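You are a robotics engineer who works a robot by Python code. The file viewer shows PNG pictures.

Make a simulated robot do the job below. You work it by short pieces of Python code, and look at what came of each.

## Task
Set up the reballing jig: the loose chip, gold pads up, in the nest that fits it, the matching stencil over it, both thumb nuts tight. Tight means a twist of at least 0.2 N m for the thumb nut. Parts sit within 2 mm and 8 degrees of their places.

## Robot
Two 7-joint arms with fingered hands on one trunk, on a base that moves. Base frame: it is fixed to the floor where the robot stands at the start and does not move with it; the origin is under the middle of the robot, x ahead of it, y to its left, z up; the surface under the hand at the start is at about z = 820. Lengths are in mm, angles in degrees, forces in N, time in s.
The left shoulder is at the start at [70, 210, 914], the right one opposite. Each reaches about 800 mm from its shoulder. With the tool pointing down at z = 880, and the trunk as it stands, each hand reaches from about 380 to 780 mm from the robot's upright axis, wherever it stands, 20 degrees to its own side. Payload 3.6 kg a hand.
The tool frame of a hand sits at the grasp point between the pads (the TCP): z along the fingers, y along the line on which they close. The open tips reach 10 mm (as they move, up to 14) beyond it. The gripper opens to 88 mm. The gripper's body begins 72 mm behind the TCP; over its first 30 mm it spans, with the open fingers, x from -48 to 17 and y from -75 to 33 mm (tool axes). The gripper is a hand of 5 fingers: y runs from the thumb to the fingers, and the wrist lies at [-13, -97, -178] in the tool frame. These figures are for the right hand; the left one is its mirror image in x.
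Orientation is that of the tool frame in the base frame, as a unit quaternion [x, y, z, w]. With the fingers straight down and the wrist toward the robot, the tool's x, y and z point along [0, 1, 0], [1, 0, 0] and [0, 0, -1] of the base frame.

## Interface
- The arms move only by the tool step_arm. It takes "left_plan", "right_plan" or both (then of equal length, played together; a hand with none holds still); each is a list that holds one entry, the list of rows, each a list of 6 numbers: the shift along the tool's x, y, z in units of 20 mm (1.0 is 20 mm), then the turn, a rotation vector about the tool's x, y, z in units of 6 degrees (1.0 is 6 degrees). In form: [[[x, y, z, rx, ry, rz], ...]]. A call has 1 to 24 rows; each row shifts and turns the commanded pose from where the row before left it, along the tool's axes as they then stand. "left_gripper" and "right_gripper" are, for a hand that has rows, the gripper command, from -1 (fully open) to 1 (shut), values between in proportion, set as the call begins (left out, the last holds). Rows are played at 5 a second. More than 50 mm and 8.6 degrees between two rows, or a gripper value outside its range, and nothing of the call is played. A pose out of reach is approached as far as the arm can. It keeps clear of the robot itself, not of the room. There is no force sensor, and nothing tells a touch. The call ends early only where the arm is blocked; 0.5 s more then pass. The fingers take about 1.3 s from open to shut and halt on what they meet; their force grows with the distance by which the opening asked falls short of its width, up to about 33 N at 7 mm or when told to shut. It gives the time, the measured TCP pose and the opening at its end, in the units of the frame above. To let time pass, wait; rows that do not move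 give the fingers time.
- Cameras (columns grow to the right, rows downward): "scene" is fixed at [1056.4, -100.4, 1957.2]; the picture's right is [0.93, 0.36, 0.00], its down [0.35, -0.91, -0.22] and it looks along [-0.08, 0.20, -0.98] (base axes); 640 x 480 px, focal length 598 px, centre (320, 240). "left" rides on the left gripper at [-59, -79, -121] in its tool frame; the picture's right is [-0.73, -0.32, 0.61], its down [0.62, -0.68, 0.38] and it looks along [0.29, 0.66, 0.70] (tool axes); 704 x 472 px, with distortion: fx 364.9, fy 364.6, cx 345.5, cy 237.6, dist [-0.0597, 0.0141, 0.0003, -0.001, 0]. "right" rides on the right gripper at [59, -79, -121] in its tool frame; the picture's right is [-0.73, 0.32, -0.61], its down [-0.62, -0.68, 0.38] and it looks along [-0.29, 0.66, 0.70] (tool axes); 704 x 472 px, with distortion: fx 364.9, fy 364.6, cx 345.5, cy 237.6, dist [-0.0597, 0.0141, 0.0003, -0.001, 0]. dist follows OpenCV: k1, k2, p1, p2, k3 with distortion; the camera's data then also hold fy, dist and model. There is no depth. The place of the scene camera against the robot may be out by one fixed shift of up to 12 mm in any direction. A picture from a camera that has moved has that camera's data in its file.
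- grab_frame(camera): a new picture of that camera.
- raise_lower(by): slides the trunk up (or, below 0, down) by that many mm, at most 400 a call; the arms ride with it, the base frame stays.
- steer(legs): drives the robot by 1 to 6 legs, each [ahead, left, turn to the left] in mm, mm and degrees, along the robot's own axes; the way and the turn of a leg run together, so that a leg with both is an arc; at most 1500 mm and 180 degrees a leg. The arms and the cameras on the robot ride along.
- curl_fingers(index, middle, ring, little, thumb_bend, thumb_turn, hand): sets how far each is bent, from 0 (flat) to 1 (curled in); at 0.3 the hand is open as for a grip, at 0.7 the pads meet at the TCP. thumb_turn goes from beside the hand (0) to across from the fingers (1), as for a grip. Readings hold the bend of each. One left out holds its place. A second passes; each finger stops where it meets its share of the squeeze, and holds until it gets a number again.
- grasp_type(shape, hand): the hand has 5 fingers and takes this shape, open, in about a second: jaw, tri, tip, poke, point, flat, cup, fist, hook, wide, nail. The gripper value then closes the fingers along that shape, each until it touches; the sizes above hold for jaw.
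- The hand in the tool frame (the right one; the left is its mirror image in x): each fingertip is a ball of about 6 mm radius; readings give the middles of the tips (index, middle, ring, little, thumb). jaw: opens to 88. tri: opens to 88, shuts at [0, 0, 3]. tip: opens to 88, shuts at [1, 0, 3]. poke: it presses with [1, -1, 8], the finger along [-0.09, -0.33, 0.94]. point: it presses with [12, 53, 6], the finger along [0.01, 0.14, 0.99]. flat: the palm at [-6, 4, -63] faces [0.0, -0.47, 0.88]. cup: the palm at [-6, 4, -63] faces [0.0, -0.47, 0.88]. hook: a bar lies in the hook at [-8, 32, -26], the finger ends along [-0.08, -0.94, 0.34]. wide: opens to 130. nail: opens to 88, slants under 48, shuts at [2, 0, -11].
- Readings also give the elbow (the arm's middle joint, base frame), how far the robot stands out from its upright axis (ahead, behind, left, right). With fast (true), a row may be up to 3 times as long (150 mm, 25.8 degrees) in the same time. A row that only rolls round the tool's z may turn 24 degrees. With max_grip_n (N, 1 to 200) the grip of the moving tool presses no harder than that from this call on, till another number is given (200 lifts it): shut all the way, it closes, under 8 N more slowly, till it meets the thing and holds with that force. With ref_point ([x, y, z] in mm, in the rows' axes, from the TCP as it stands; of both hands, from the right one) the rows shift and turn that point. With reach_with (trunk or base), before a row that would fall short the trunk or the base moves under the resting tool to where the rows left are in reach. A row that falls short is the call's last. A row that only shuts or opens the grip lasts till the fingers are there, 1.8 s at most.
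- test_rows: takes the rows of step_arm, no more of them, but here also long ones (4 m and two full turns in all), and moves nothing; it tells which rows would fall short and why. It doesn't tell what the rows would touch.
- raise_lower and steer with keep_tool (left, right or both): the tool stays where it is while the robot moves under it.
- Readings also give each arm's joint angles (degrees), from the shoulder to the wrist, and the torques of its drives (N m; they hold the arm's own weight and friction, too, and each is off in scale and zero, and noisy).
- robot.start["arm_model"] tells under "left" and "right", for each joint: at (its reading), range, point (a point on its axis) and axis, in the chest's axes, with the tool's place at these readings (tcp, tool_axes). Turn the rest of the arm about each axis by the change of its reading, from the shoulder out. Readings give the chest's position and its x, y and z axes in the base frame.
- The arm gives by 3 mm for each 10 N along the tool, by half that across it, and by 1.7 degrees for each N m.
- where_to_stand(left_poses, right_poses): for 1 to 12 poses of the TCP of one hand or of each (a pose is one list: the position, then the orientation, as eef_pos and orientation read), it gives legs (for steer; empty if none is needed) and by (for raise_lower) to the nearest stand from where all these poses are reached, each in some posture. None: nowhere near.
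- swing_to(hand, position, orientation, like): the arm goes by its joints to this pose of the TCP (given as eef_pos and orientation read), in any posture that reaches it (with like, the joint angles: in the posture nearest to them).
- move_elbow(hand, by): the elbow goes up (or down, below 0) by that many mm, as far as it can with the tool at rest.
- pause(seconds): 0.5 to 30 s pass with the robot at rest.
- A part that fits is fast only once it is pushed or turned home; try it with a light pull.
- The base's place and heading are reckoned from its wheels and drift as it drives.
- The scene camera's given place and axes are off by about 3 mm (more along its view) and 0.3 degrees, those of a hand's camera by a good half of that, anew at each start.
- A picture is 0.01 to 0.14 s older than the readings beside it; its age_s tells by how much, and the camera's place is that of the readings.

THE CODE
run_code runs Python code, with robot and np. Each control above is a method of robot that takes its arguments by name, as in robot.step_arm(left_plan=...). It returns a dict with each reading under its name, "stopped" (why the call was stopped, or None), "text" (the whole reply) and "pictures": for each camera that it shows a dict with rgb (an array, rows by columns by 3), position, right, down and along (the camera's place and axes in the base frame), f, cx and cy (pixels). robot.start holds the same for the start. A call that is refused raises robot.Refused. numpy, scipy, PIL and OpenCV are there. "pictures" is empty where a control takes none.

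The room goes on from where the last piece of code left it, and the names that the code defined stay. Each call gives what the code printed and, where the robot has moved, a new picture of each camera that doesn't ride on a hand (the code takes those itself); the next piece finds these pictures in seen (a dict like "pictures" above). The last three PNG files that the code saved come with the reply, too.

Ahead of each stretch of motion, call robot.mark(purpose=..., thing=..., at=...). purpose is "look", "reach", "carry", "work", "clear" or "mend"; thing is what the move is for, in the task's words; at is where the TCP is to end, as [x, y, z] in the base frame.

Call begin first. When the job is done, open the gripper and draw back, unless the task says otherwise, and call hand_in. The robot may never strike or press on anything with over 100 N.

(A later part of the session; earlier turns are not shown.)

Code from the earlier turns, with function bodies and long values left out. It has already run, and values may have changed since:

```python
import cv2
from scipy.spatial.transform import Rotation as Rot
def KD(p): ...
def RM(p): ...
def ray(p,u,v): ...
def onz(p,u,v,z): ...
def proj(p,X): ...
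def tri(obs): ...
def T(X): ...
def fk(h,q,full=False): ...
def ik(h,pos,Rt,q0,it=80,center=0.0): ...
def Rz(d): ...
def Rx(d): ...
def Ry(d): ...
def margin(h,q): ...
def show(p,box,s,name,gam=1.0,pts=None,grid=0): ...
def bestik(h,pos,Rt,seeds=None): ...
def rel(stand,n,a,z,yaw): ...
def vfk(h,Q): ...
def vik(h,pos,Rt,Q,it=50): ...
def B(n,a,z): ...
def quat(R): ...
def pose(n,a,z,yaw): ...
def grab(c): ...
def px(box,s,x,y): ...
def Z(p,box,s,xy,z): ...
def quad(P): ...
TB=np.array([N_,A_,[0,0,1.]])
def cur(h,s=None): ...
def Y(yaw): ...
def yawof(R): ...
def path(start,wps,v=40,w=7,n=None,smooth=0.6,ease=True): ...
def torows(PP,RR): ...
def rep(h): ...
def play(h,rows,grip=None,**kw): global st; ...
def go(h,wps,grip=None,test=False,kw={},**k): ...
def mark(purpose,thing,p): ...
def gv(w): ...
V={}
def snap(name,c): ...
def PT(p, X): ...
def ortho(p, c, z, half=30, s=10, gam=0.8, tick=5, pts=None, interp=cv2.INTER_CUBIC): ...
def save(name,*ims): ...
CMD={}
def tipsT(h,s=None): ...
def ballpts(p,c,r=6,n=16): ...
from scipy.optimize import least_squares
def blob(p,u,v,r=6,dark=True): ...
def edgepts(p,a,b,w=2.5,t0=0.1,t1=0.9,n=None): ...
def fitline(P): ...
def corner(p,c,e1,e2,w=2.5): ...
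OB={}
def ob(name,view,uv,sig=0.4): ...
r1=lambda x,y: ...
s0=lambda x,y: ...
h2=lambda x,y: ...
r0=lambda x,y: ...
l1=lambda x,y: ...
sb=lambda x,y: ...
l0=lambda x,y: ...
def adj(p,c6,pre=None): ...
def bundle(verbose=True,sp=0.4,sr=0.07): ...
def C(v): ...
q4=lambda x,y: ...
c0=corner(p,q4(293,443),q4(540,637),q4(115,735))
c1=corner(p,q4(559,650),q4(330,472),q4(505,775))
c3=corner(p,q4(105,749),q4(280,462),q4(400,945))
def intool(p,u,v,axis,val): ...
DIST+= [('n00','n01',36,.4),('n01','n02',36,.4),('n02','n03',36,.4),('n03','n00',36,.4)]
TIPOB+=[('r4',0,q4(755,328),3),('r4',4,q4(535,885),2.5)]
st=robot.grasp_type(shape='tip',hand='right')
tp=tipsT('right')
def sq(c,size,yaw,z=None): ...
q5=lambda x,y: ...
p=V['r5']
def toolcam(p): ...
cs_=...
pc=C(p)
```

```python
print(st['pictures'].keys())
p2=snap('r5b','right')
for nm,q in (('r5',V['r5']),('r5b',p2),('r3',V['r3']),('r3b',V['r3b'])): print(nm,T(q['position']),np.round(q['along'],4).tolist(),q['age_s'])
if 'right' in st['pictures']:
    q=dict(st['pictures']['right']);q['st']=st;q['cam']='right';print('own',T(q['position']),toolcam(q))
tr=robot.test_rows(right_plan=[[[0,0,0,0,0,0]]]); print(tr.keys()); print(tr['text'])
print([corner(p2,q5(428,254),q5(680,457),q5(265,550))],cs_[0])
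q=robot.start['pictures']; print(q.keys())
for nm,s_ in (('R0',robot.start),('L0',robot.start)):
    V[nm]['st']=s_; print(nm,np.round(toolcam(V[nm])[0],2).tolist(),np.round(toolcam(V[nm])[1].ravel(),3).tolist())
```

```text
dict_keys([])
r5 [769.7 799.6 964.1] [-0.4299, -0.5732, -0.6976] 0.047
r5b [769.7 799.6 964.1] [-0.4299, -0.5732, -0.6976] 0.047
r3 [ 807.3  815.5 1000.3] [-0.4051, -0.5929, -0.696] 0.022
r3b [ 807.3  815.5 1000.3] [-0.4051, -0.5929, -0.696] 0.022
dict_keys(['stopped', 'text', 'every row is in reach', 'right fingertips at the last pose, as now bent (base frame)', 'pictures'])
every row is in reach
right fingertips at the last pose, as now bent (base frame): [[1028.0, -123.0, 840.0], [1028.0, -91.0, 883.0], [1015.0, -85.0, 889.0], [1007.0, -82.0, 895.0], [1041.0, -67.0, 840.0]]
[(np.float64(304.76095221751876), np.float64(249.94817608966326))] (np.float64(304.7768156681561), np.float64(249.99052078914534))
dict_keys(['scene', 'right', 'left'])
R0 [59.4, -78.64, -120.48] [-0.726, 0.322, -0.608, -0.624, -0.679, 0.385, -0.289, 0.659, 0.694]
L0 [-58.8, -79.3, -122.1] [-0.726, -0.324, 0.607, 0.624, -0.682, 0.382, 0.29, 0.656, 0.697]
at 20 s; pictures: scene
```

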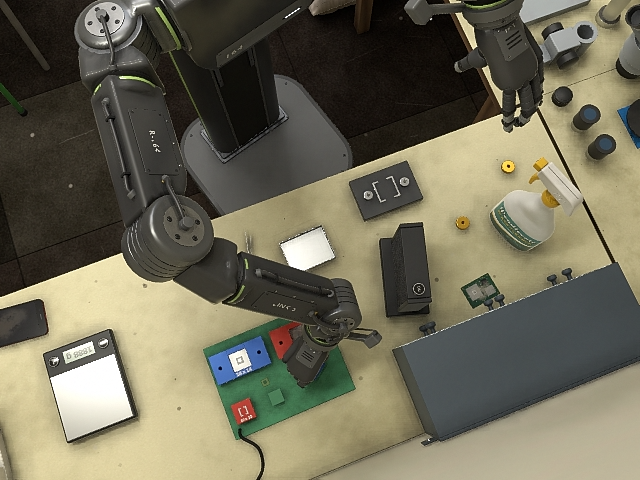

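```python
MT={'right':(np.array([58.8,-78.8,-121.1]),None),'left':(np.array([-58.8,-78.8,-121.1]),None)}
Rm=Rot.from_matrix([toolcam(V[v])[1] for v in ('r2','r3','r4','r5','R0')]).mean().as_matrix()
Rl=Rm*np.array([[1,-1,-1],[-1,1,1],[-1,1,1]]); print(np.round(Rm,4).tolist(),np.round(Rl,4).tolist())
MT={'right':(MT['right'][0],Rm),'left':(MT['left'][0],Rl)}
def fuse(p):
    h=p['cam']
    if h=='scene' or 'raw' in p: return p
    p['raw']={k:p[k] for k in('position','right','down','along')}
    Rc=RM(p).T@MT[h][1]; Rs=[Rc]
    if 'st' in p: Rs.append(Rot.from_quat(p['st'][h+'_orientation']).as_matrix())
    R=Rot.from_matrix(Rs).mean().as_matrix(); ps=[np.array(p['position'])-R@MT[h][0]]
    if 'st' in p: ps.append(np.array(p['st'][h+'_eef_pos']))
    pp=np.mean(ps,0); p['tcp']=(TB@pp,TB@R)
    p['position']=pp+R@MT[h][0]; p['right'],p['down'],p['along']=MT[h][1]@R.T
    return p
for v in V: fuse(V[v])
def snap(name,c):
    p=grab(c); p['st']=st; p['cam']=c; V[name]=fuse(p); return p
def intool(p,u,v,axis,val):
    pp,R=p['tcp']; o,d=ray(p,u,v); o=R.T@(TB@o-pp); d=R.T@(TB@d); return o+d*(val-o[axis])/d[axis]
def tipsV(p): return p['tcp'][0]+np.array(p['st'][p['cam']+'_fingertips'])@p['tcp'][1].T
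# commanded pose tracking
CMD['right']=V['r5']['tcp']; print(CMD['right'][0],yawof(CMD['right'][1]))
CMD['right']=(CMD['right'][0],Y(-55.1))
def go(h,wps,grip=None,test=False,kw={},**k):
    PP,RR=path(CMD[h],wps,**k); rows=torows(PP,RR)
    if test:
        print(len(rows),robot.test_rows(**{h+'_plan':[rows[:24]]})['text'].split('\n')[0:3]); return
    play(h,rows,grip,**kw); CMD[h]=(PP[-1],RR[-1]); print('  cmd',PP[-1],'err',cur(h)[0]-PP[-1])
def grip(h,g,n=None):
    play(h,[[0]*6],g,**({'max_grip_n':n} if n else {}))
c,R=CMD['right']
go('right',[(c+[0,0,-9.6],R)],v=4)
p=snap('r6','right')
a1=show(C(p),(250,210,410,400),4,None,0.7,grid=20)
mark('reach','the 14 x 14 nest',CMD['right'][0])
grip('right',1,10)
p=snap('r7','right')
save('a.png',a1,show(C(p),(250,210,410,400),4,None,0.7,grid=20))
```

```text
[[-0.7267, 0.3223, -0.6067], [-0.6229, -0.6816, 0.3839], [-0.2898, 0.6569, 0.6961]] [[-0.7267, -0.3223, 0.6067], [0.6229, -0.6816, 0.3839], [0.2898, 0.6569, 0.6961]]
[766.4 701.2 843.1] -55.14156425837651
right t 21.1 stopped None pos [765.6 702.3 834.8] yaw -55.2 zaxis [  0.1   0.1 -57.3] w 42.8 
  q [96.9, 22.6, -137.5, 75.2, 75.4, -69.6, 131.5] tau [13.8, -0.17, 2.7, -1.39, 0.01, -0.1, -0.03] 
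  tips [[-0.1, 27.9, 3.0], [-7.0, -2.4, -39.7], [-21.1, -6.1, -46.3], [-30.5, -7.6, -51.9], [-0.5, -29.4, 2.3]] elbow [ 550.5  599.  1194.1]
  cmd [766.4 701.2 833.5] err [-0.8  1.   1.3]
right t 21.9 stopped None pos [766.  702.1 835.2] yaw -55.2 zaxis [  0.1   0.1 -57.3] w 32.3 
  q [96.9, 22.6, -137.5, 75.2, 75.5, -69.6, 131.4] tau [13.86, 0.41, 2.76, -0.75, 0.1, -0.04, -0.04] 
  tips [[0.0, 25.4, 3.7], [-7.0, -2.4, -39.7], [-21.1, -6.1, -46.3], [-30.5, -7.6, -51.9], [-0.9, -22.9, 3.2]] elbow [ 550.5  599.  1194.1]
at 22 s; pictures: scene, a.png
```

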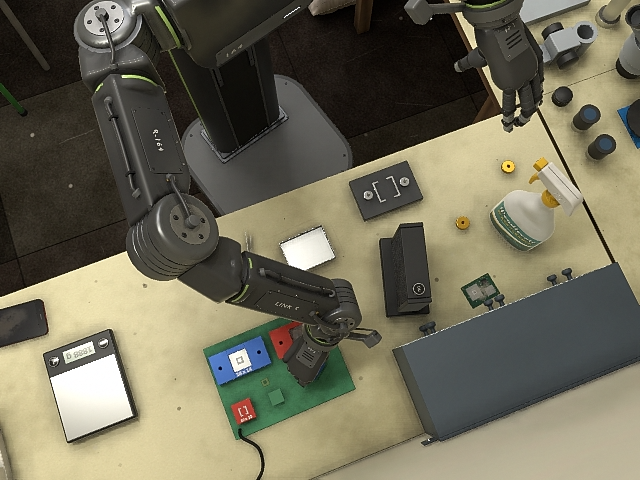

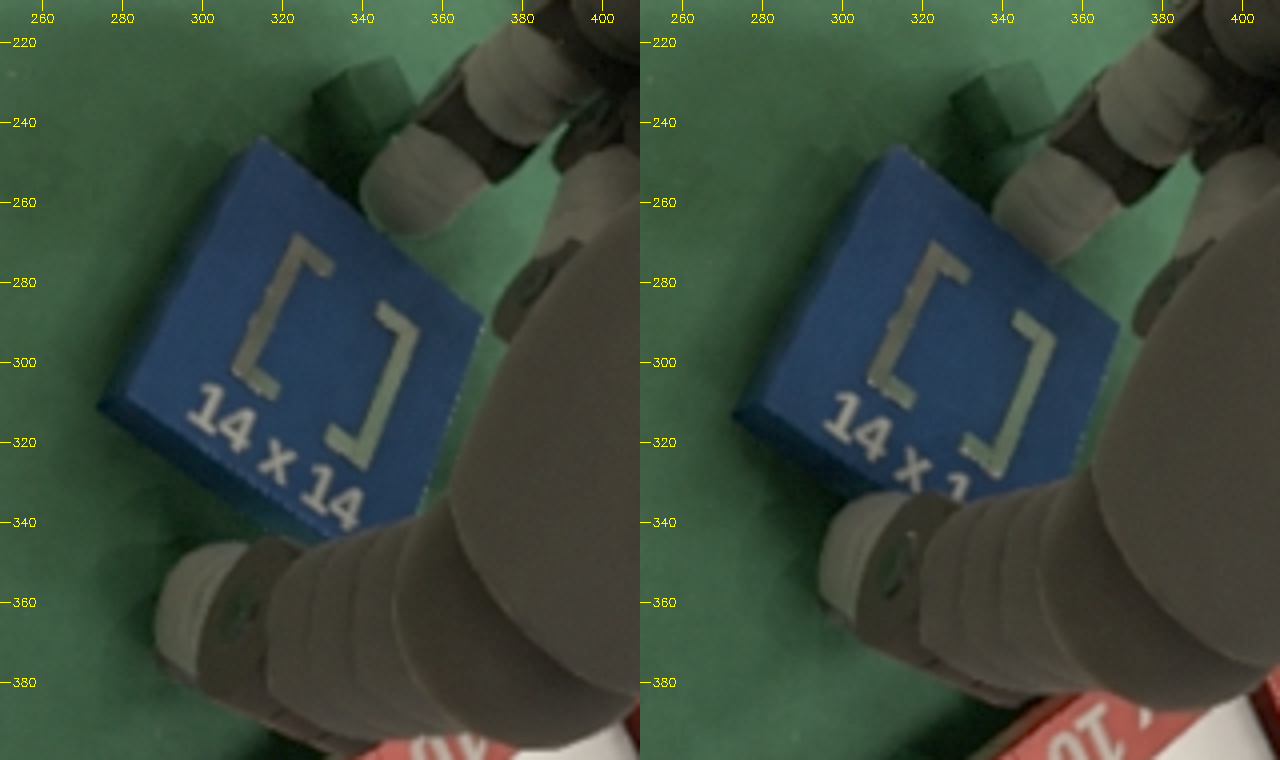

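```python
mark('carry','the 14 x 14 nest',(506,961,860))
c,R=CMD['right']
go('right',[(c+[0,0,40],R)],v=10)
p=snap('r8','right')
save('a.png',show(C('r7'),(250,210,410,400),4,None,0.7,grid=20),show(C(p),(250,210,410,400),4,None,0.7,grid=20))
go('right',[((690,730,905),Y(-40)),((520,850,915),Y(-10)),((495,950,915),Y(0)),((506,961,850),Y(0))],test=True)
```

```text
right t 23.5 stopped None pos [766.4 702.7 873.7] yaw -55.3 zaxis [ -0.2   0.2 -57.3] w 25.2 
  q [101.6, 24.9, -135.9, 79.3, 76.6, -73.0, 129.7] tau [16.16, -0.57, 3.86, -2.18, -0.27, -0.35, -0.03] 
  tips [[-0.6, 17.7, 2.8], [-7.5, -2.0, -48.9], [-21.6, -6.3, -54.1], [-30.8, -5.5, -59.8], [0.1, -18.6, 1.8]] elbow [ 548.7  587.3 1218.7]
  cmd [766.4 701.2 873.5] err [-0.   1.4  0.2]
14 ['every row is in reach', 'right fingertips at the last pose, as now bent (base frame): [[1064.0, 258.0, 847.0], [1045.0, 268.0, 899.0], [1032.0, 262.0, 904.0], [1025.0, 255.0, 909.0], [1039.0, 286.0, 848.0]]']
at 23 s; pictures: scene, a.png
```

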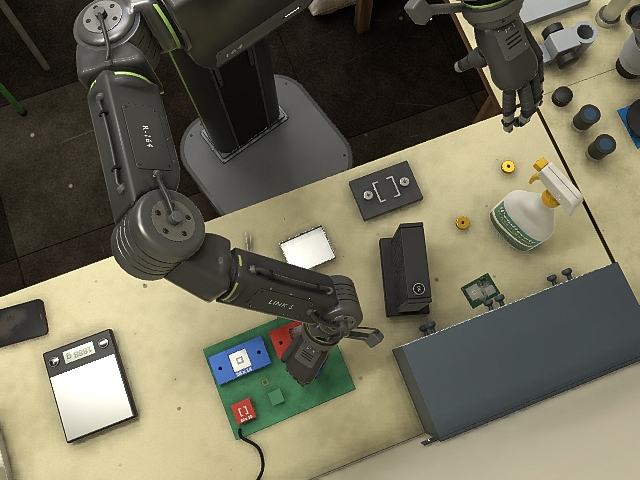

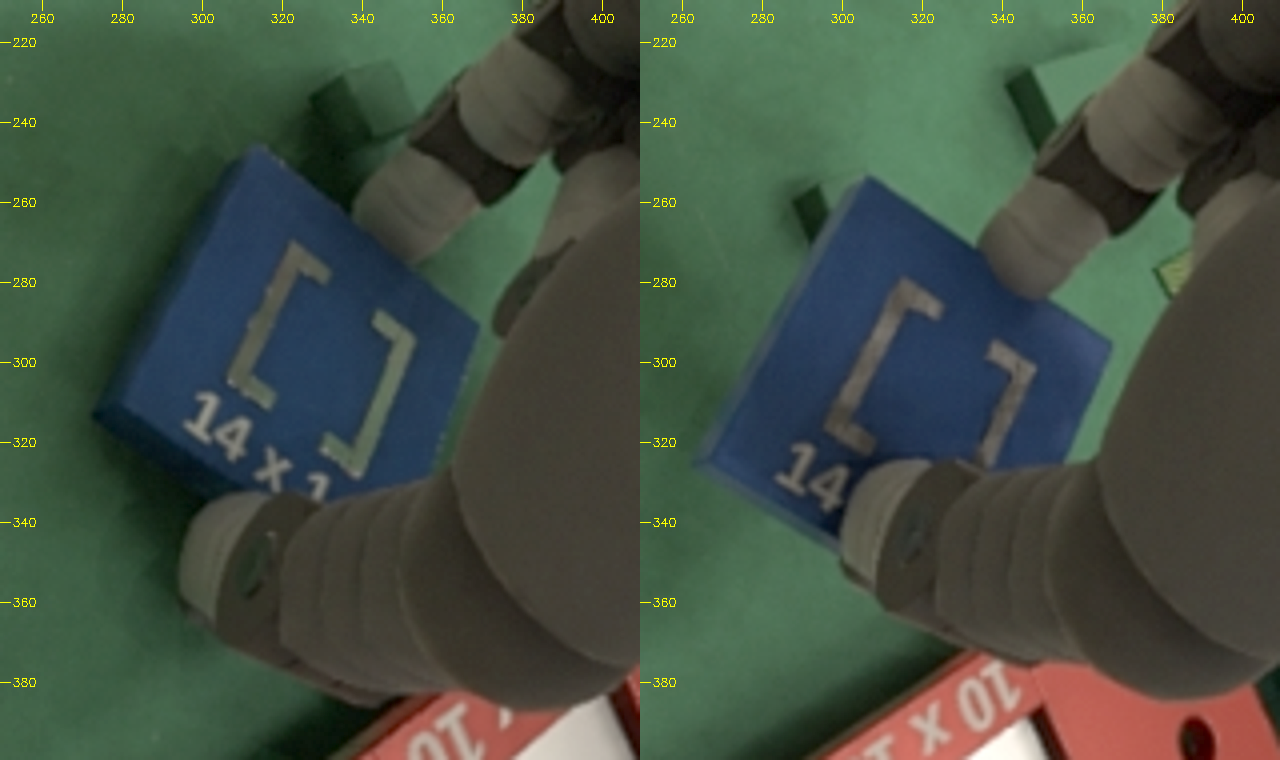

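```python
p=snap('r9','right')
save('a.png',show(C('r8'),(230,190,430,400),4,None,0.7,grid=20),show(C(p),(230,190,430,400),4,None,0.7,grid=20))
```

```text
at 23 s; pictures: a.png
```

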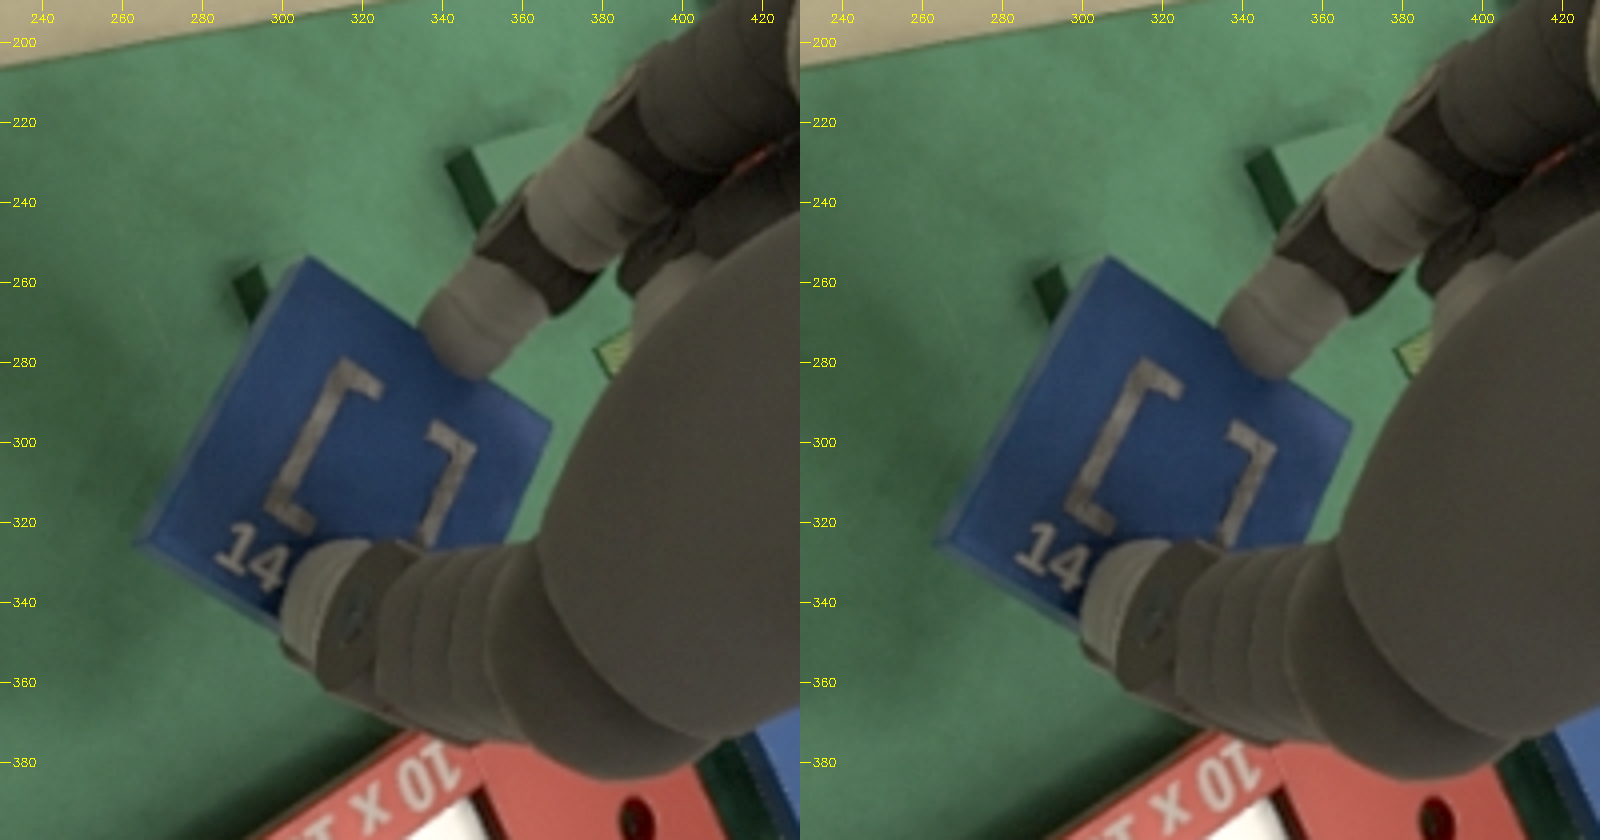

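```python
def pnp_tool(p,obj,img,x0,fix=None):
    # pose of an object in the tool frame: x,y,z,rx,ry,rz ; object axes: x like tool x, y like tool y, z like tool z (down)
    pc=C(p); pp,R=p['tcp']; obj=np.array(obj,float); img=np.array(img,float)
    def f(x):
        X=obj@Rot.from_rotvec(np.radians(x[3:])).as_matrix().T+x[:3]
        r=(PT(pc,pp+X@R.T)-img).ravel()/0.3
        if fix is not None: r=np.r_[r,(x-np.array(x0))/np.array(fix)]
        return r
    s=least_squares(f,x0); sd=np.sqrt(np.diag(np.linalg.inv(s.jac.T@s.jac)))
    print('pose',np.round(s.x,2).tolist(),'sd',np.round(sd,2).tolist(),'rms px %.2f'%(0.3*np.sqrt(np.mean(s.fun[:img.size]**2))))
    return s.x
# bracket geometry from the flat view
save('b.png',ortho(C('r5'),(766.4,702),831,half=28,s=16,gam=.6))
show(C('r9'),(255,235,385,375),9,'a.png',0.6,grid=10)
```

```text
at 23 s; pictures: b.png, a.png
```

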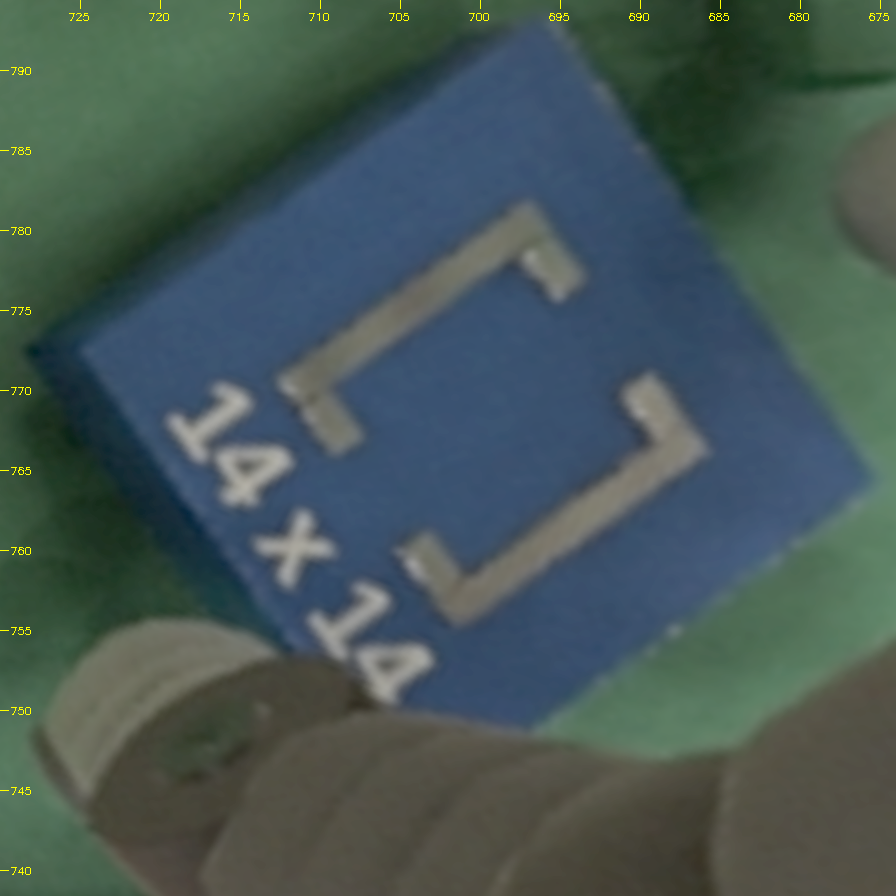

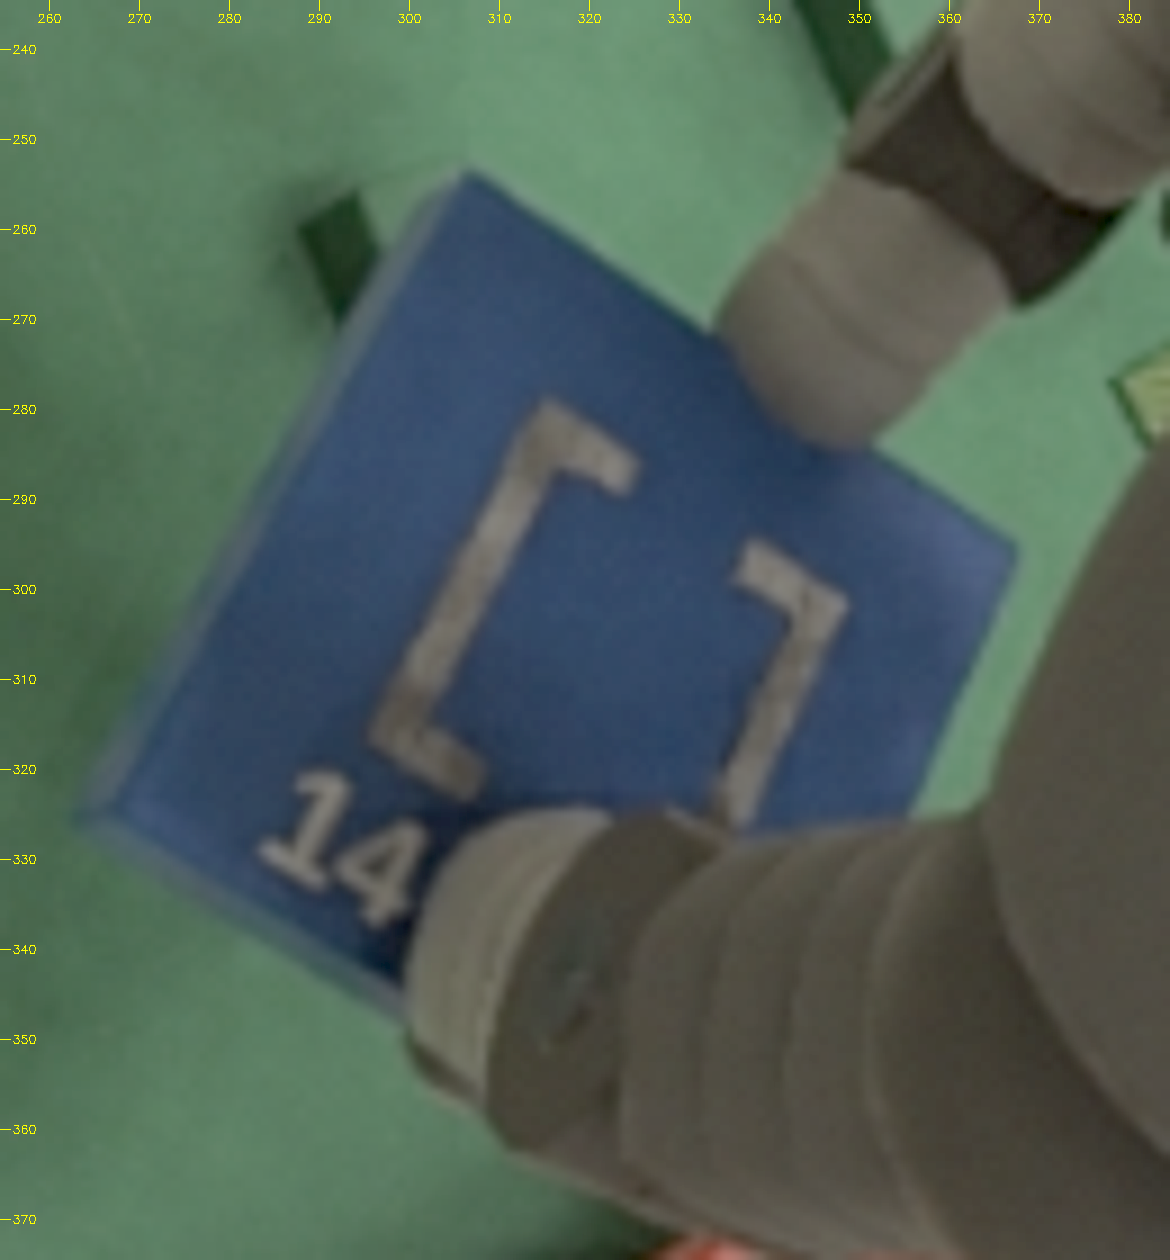

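```python
q9=lambda x,y:px((255,235),9,x,y)
b=9.4
obj=[(18,18,0),(-18,18,0),(18,-18,0),(18,-18,6),(b,b,-.7),(-b,b,-.7),(b,-b,-.7)]
img=[q9(470,168),q9(1020,545),q9(112,810),q9(72,822),q9(547,396),q9(849,603),q9(368,738)]
x=pnp_tool(V['r9'],obj,img,[0,0,5,0,0,0])
Rn=Rot.from_rotvec(np.radians(x[3:])).as_matrix()
for i in (0,4): print('tip in nest frame',Rn.T@(np.array(st['right_fingertips'][i])-x[:3]))
q7=lambda x,y:px((250,210),4,x-640,y)
x=pnp_tool(V['r7'],obj,[q7(900,143),q7(1121,324),q7(761,408),q7(733,414),q7(934,238),q7(1056,339),q7(868,383)],[0,0,5,0,0,0])
Rn=Rot.from_rotvec(np.radians(x[3:])).as_matrix()
for i in (0,4): print('tip in nest frame',Rn.T@(np.array(V['r7']['st']['right_fingertips'][i])-x[:3]))
```

```text
pose [1.21, -2.58, 6.56, -9.39, -3.59, -2.53] sd [0.23, 0.35, 0.6, 0.8, 0.56, 0.21] rms px 0.34
tip in nest frame [-2.8 20.5 -0.3]
tip in nest frame [ -0.8 -15.1  -7.3]
pose [0.86, 1.81, 3.95, -1.28, 1.73, -1.1] sd [0.27, 0.43, 0.66, 0.58, 0.45, 0.17] rms px 0.50
tip in nest frame [-1.3 23.6  0.2]
tip in nest frame [ -1.3 -24.7  -1.3]
at 23 s; pictures: none, as the robot has not moved
```

```python
st=robot.pause(seconds=1.5); rep('right')
p=snap('r10','right')
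def shift(p1,p2,box):
    a=cv2.cvtColor(p1['rgb'],cv2.COLOR_RGB2GRAY).astype('f4');b=cv2.cvtColor(p2['rgb'],cv2.COLOR_RGB2GRAY).astype('f4')
    m=np.zeros(a.shape,'u1');m[box[1]:box[3],box[0]:box[2]]=1
    W=np.eye(2,3,dtype='f4')
    try: cc,W=cv2.findTransformECC(a,b,W,cv2.MOTION_TRANSLATION,(3,100,1e-5),m,3)
    except Exception as e: return None
    return np.round(W[:,2],2).tolist(),round(cc,3)
print(shift(V['r9'],p,(295,275,350,322)),shift(V['r9'],p,(280,318,300,340)),shift(V['r9'],p,(300,325,330,365)))
save('a.png',show(C('r9'),(230,190,430,400),4,None,0.7,grid=20),show(C(p),(230,190,430,400),4,None,0.7,grid=20))
```

```text
right t 25.0 stopped None pos [766.3 702.6 873.9] yaw -55.3 zaxis [ -0.1   0.1 -57.3] w 25.6 
  q [101.7, 25.0, -135.9, 79.3, 76.6, -73.0, 129.7] tau [15.76, -0.43, 3.89, -1.87, -0.38, -0.27, 0.0] 
  tips [[1.1, 17.9, 2.4], [-7.5, -2.0, -48.9], [-20.8, -4.2, -55.2], [-31.0, -5.0, -58.5], [0.1, -18.6, 1.8]] elbow [ 548.7  587.3 1218.7]
([-0.699999988079071, -0.46000000834465027], 0.962) ([-0.3400000035762787, 0.3400000035762787], 0.987) ([0.12999999523162842, -0.3400000035762787], 0.996)
at 25 s; pictures: scene, a.png
```

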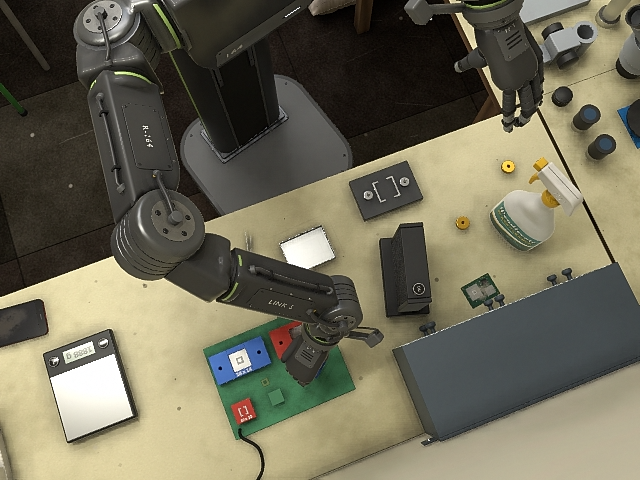

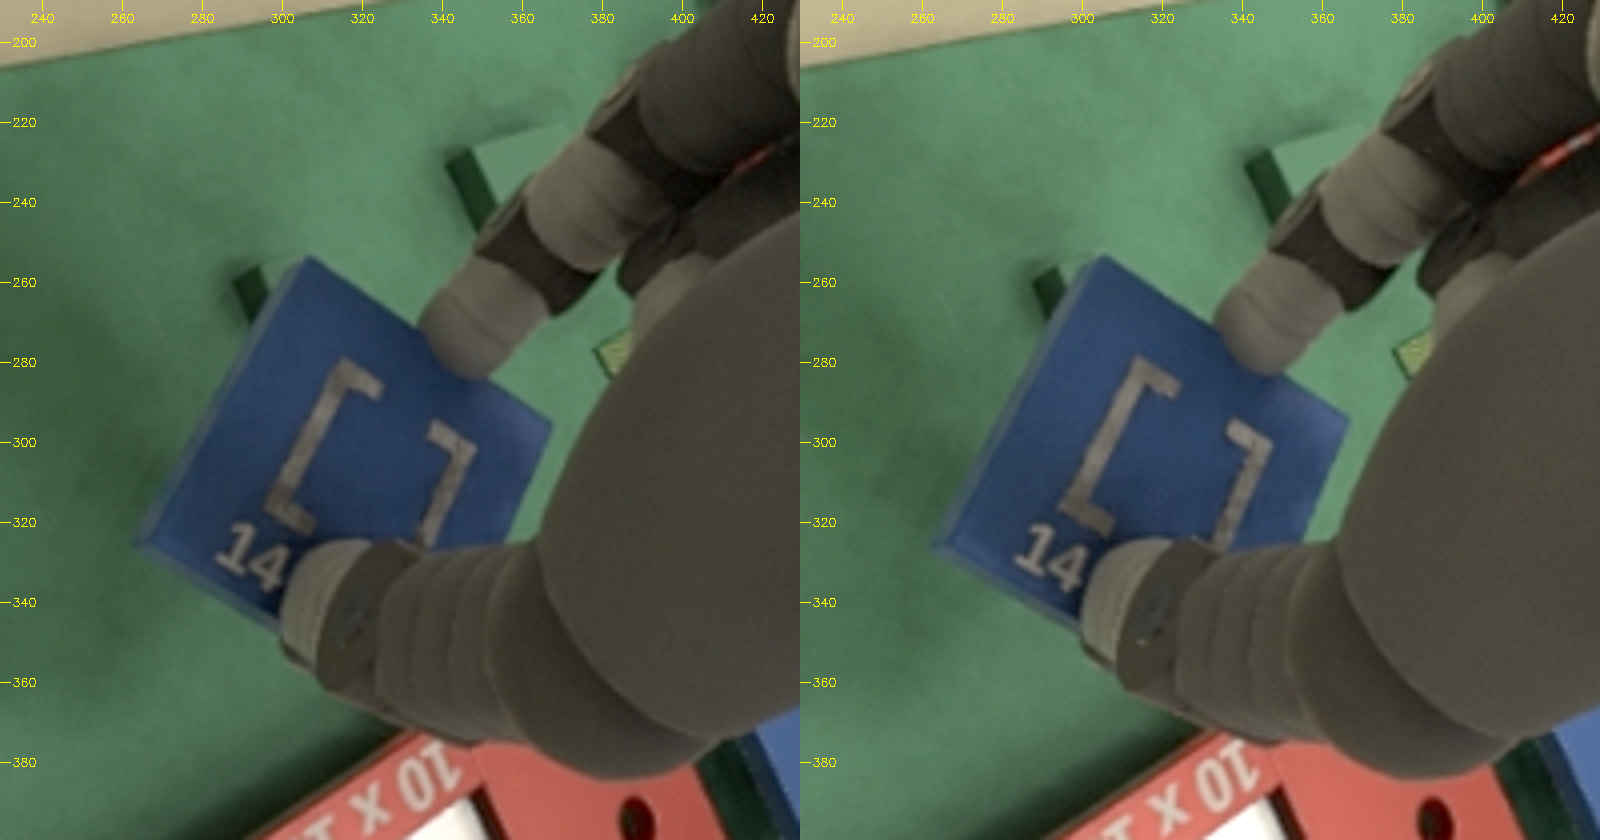

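```python
xo=np.array([1.2,-2.5,6.8]); Rn=Rot.from_rotvec(np.radians([-9.4,-3.6,-2.5])).as_matrix()
def hand_for(objpos,objR,xo,Rn):
    R=objR@Rn.T; return np.array(objpos,float)-R@xo,R
t1=hand_for((793,725,852),Y(-30),xo,Rn); t2=hand_for((793,725,830.6),Y(-30),xo,Rn)
print(t1[0],t2[0])
mark('mend','the 14 x 14 nest',t2[0])
go('right',[(t1[0],t1[1],18),(t2[0],t2[1],9)])
p=snap('r11','right')
show(C(p),(200,170,460,420),4,'a.png',0.7,grid=20)
```

```text
[795.2 721.7 858.2] [795.2 721.7 836.8]
right t 27.0 stopped None pos [794.4 723.6 837.9] yaw -32.3 zaxis [ -6.1   8.  -56.4] w 25.9 
  q [90.1, 31.7, -121.3, 71.6, 68.7, -58.9, 102.5] tau [13.63, -0.27, 4.04, -1.03, -0.12, 0.16, -0.04] 
  tips [[1.1, 17.9, 2.4], [-7.5, -2.0, -48.9], [-21.1, -4.2, -54.5], [-31.0, -3.6, -58.9], [2.4, -18.7, 1.3]] elbow [ 542.2  558.4 1169.7]
  cmd [795.2 721.7 836.8] err [-0.8  1.8  1.1]
at 27 s; pictures: scene, a.png
```

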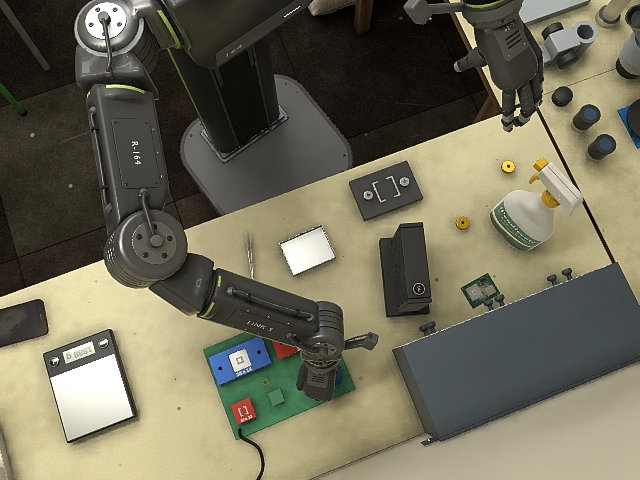

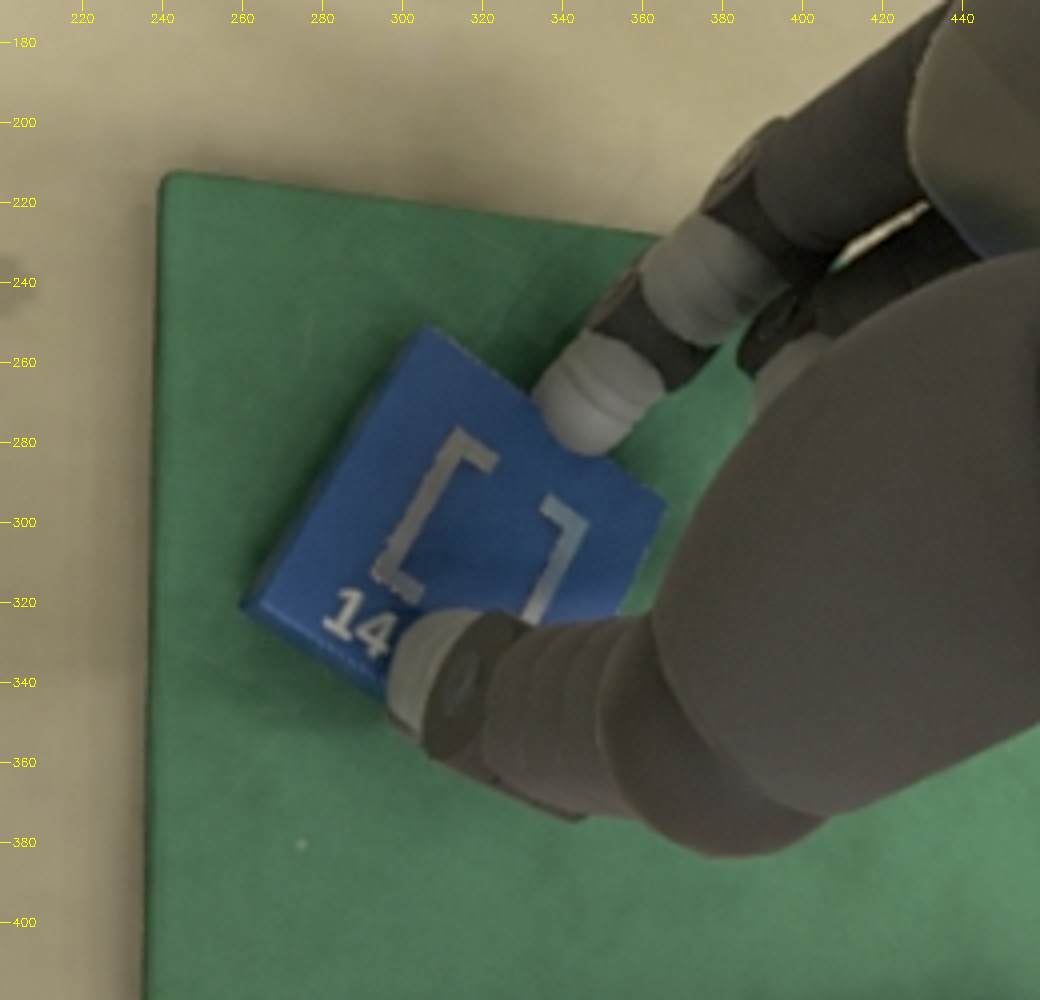

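```python
c,R=CMD['right']
mark('mend','the 14 x 14 nest',(793,725,846))
go('right',[(c+[0,0,1.5],R,0.8),((793,724,846),Y(-30),6)],grip=gv(50),smooth=0.3)
st=robot.grasp_type(shape='nail',hand='right')
go('right',[((793,724,836),Y(-30))],grip=gv(46),v=4)
p=snap('r12','right');tp=tipsV(p)
show(C(p),(220,190,460,430),5,'a.png',0.7,pts=np.vstack([ballpts(C(p),tp[0],6.3),ballpts(C(p),tp[4],7)]),grid=20)
```

```text
right t 29.9 stopped None pos [792.7 724.3 846.7] yaw -29.9 zaxis [ -0.1   0.2 -57.3] w 49.5 
  q [92.3, 30.0, -124.7, 77.3, 58.7, -63.9, 109.9] tau [16.11, 0.07, 4.56, -0.89, -0.37, -0.22, 0.04] 
  tips [[0.3, 30.8, 3.3], [-6.8, -3.1, -40.1], [-20.8, -6.0, -46.7], [-30.0, -5.7, -51.3], [0.1, -31.1, 2.4]] elbow [ 549.3  561.2 1177.5]
  cmd [793. 724. 846.] err [-0.3  0.3  0.7]
right t 33.5 stopped None pos [791.  724.8 836.8] yaw -29.8 zaxis [ -0.1   0.2 -57.3] w 45.5 
  q [91.0, 29.6, -124.7, 76.4, 58.0, -63.3, 110.3] tau [14.93, -0.19, 4.32, -1.33, -0.41, -0.07, 0.01] 
  tips [[0.0, 29.5, -10.9], [-7.0, -3.7, -39.1], [-20.8, -6.0, -46.7], [-30.8, -7.2, -51.8], [0.3, -29.9, -10.9]] elbow [ 546.4  564.6 1169.9]
  cmd [793. 724. 836.] err [-2.   0.8  0.8]
at 33 s; pictures: scene, a.png
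```

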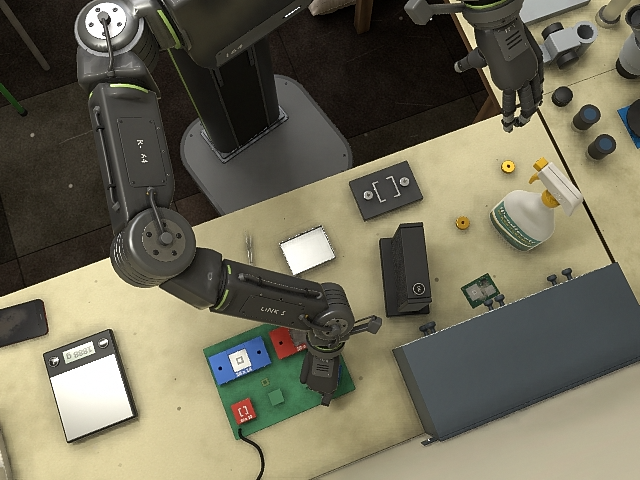

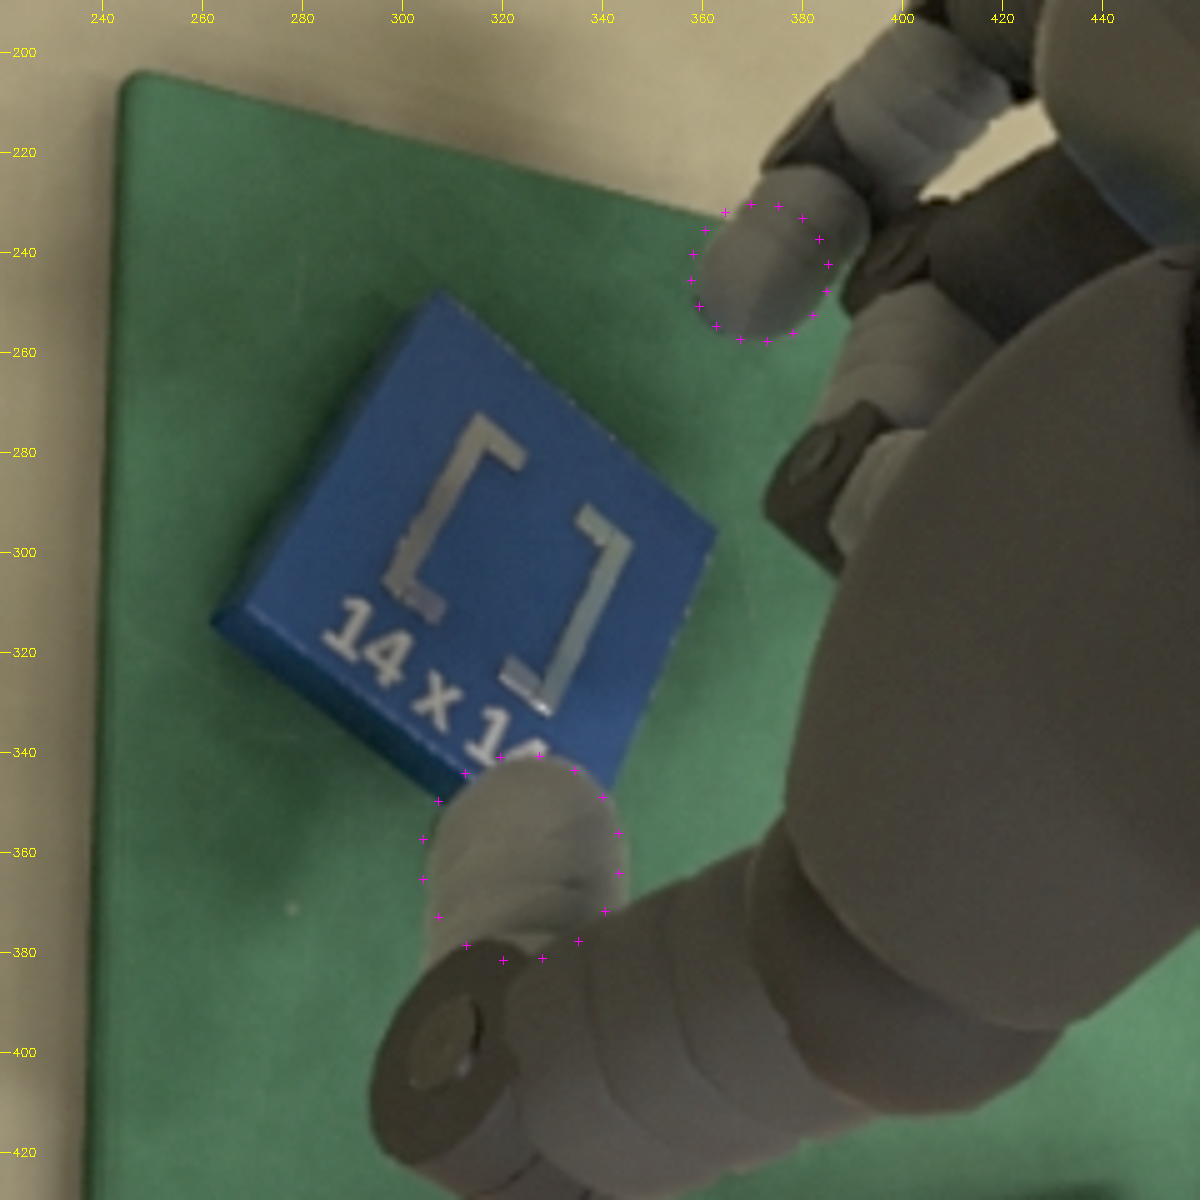

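```python
qq=lambda x,y:px((220,190),5,x,y); p=V['r12']
img=[corner(p,qq(440,287),qq(690,508),qq(260,580)),corner(p,qq(720,530),qq(470,313),qq(620,770)),qq(244,604),qq(211,623),qq(478,411),qq(634,542),qq(383,582),qq(551,714)]
NOBJ=obj+[(-b,-b,-.7)]
x=pnp_tool(p,NOBJ,img,[0,0,5,0,0,0],fix=[99,99,99,.2,.2,99])
print(p['tcp'][0],p['tcp'][0]+p['tcp'][1]@x[:3])
ob('mFL','r12',corner(p,qq(122,66),qq(400,135),qq(112,400)))
```

```text
pose [3.9, -1.55, 4.41, 0.02, 0.11, 2.05] sd [0.15, 0.23, 0.36, 0.18, 0.18, 0.14] rms px 0.31
[791.1 724.3 837. ] [791.7 728.4 832.6]
at 33 s; pictures: none, as the robot has not moved
```

```python
def relmove(h,d,rv=(0,0,0),base=None):
    c,R=base or CMD[h]; return c+R@np.array(d,float),R@Rot.from_rotvec(np.radians(rv)).as_matrix()
t1=relmove('right',(3.2,-1.3,7),(0,0,2));t2=relmove('right',(3.2,-1.3,15.6),(0,0,2))
mark('mend','the 14 x 14 nest',t2[0])
go('right',[t1,t2],v=4)
p=snap('r13','right')
a1=show(C(p),(260,200,440,400),4,None,0.7,grid=20); save('a.png',a1)
```

```text
right t 35.1 stopped None pos [793.6 729.  820.7] yaw -32.0 zaxis [ -0.2   0.1 -57.3] w 45.5 
  q [89.8, 27.0, -126.3, 73.1, 59.3, -62.6, 112.5] tau [14.81, 0.07, 3.83, -1.48, -0.34, -0.08, -0.03] 
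  tips [[0.0, 29.5, -10.9], [-7.0, -3.7, -39.1], [-20.8, -6.0, -46.7], [-30.8, -7.2, -51.8], [0.3, -29.9, -10.9]] elbow [ 545.8  578.7 1161.5]
  cmd [793.5 727.4 820.4] err [0.1 1.6 0.3]
at 35 s; pictures: scene, a.png
```

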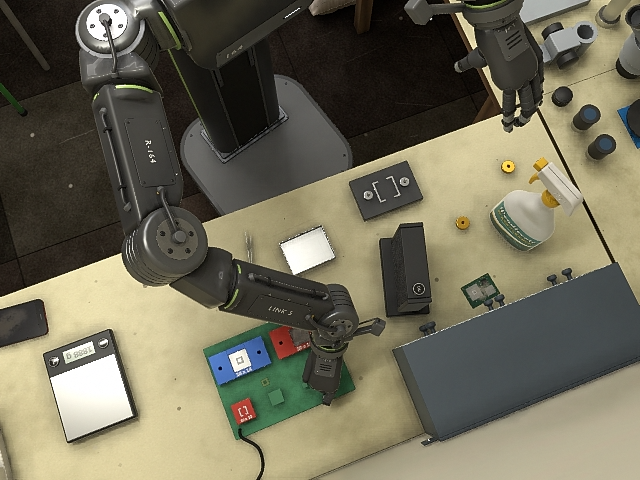

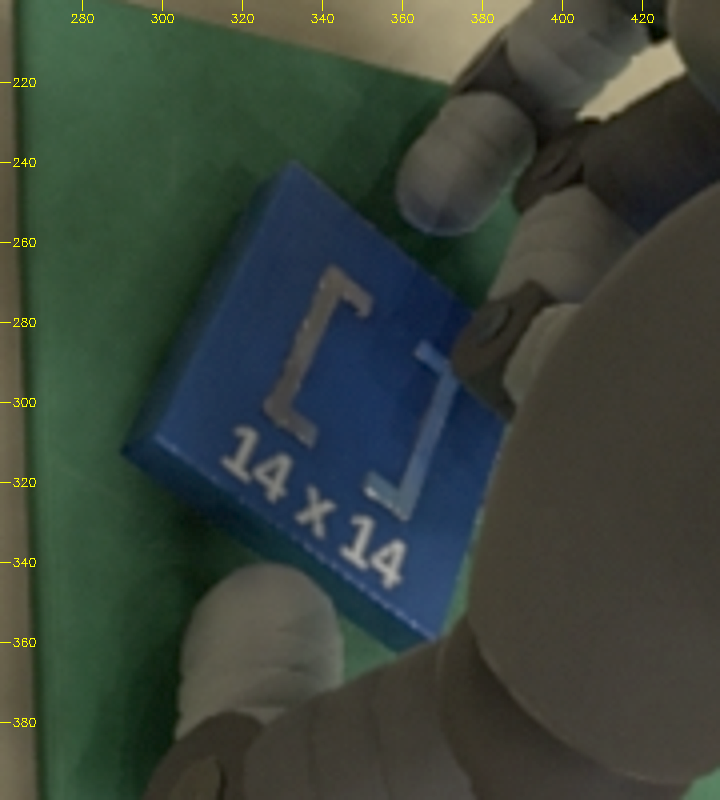

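```python
qq=lambda x,y:px((260,200),4,x,y); p=V['r13']
x=pnp_tool(p,[(18,18,0),(-18,-18,0),(18,-18,0),(18,-18,6),(b,b,-.7),(b,-b,-.7),(-b,-b,-.7)],[qq(294,159),qq(438,639),qq(152,434),qq(121,451),qq(333,263),qq(263,413),qq(407,520)],[0,0,-10,0,0,0],fix=[99,99,99,.2,.2,99])
go('right',[relmove('right',(0,0,1.5))],v=3)
p=snap('r14','right'); print(shift(V['r13'],p,(310,255,372,345)))
```

```text
pose [-0.39, -0.71, -10.26, -0.2, -0.13, -0.08] sd [0.15, 0.19, 0.29, 0.18, 0.18, 0.17] rms px 0.42
right t 35.7 stopped None pos [793.5 729.3 820.5] yaw -32.0 zaxis [ -0.2   0.1 -57.3] w 45.9 
  q [89.6, 26.8, -126.2, 72.8, 59.3, -62.6, 112.4] tau [13.3, 0.75, 3.31, -0.5, -0.17, 0.09, 0.01] 
  tips [[0.0, 29.5, -10.9], [-7.0, -3.7, -39.1], [-20.8, -6.0, -46.7], [-30.8, -7.2, -51.8], [-0.2, -29.6, -11.2]] elbow [ 548.7  575.7 1161.1]
  cmd [793.5 727.4 818.9] err [0.  1.9 1.6]
([0.9700000286102295, -0.11999999731779099], 0.993)
at 36 s; pictures: scene
```

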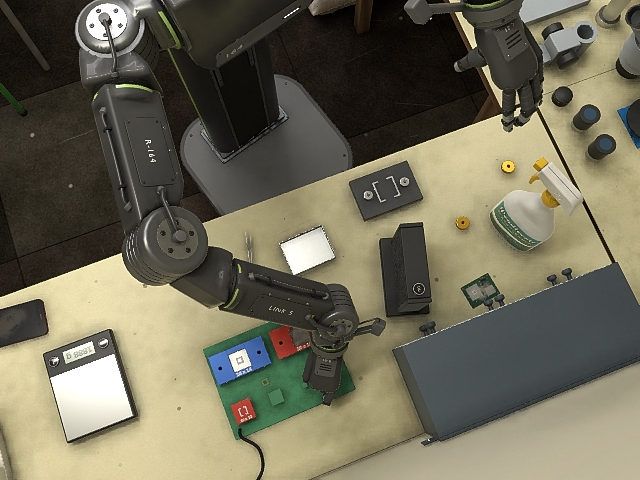

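```python
grip('right',1,5)
p=snap('r15','right')
save('a.png',show(C('r14'),(260,200,440,400),4,None,0.7,grid=20),show(C(p),(260,200,440,400),4,None,0.7,grid=20))
```

```text
right t 36.5 stopped None pos [793.2 728.  820.8] yaw -31.9 zaxis [  0.1   0.1 -57.3] w 38.0 
  q [89.7, 26.9, -126.3, 72.9, 59.1, -62.6, 112.6] tau [12.72, -0.57, 3.57, 0.17, 0.22, 0.23, -0.05] 
  tips [[1.1, 24.2, -10.7], [-7.0, -3.7, -39.1], [-20.8, -6.0, -46.7], [-30.8, -7.2, -51.8], [1.1, -24.6, -11.0]] elbow [ 548.7  575.7 1161.1]
at 37 s; pictures: scene, a.png
```

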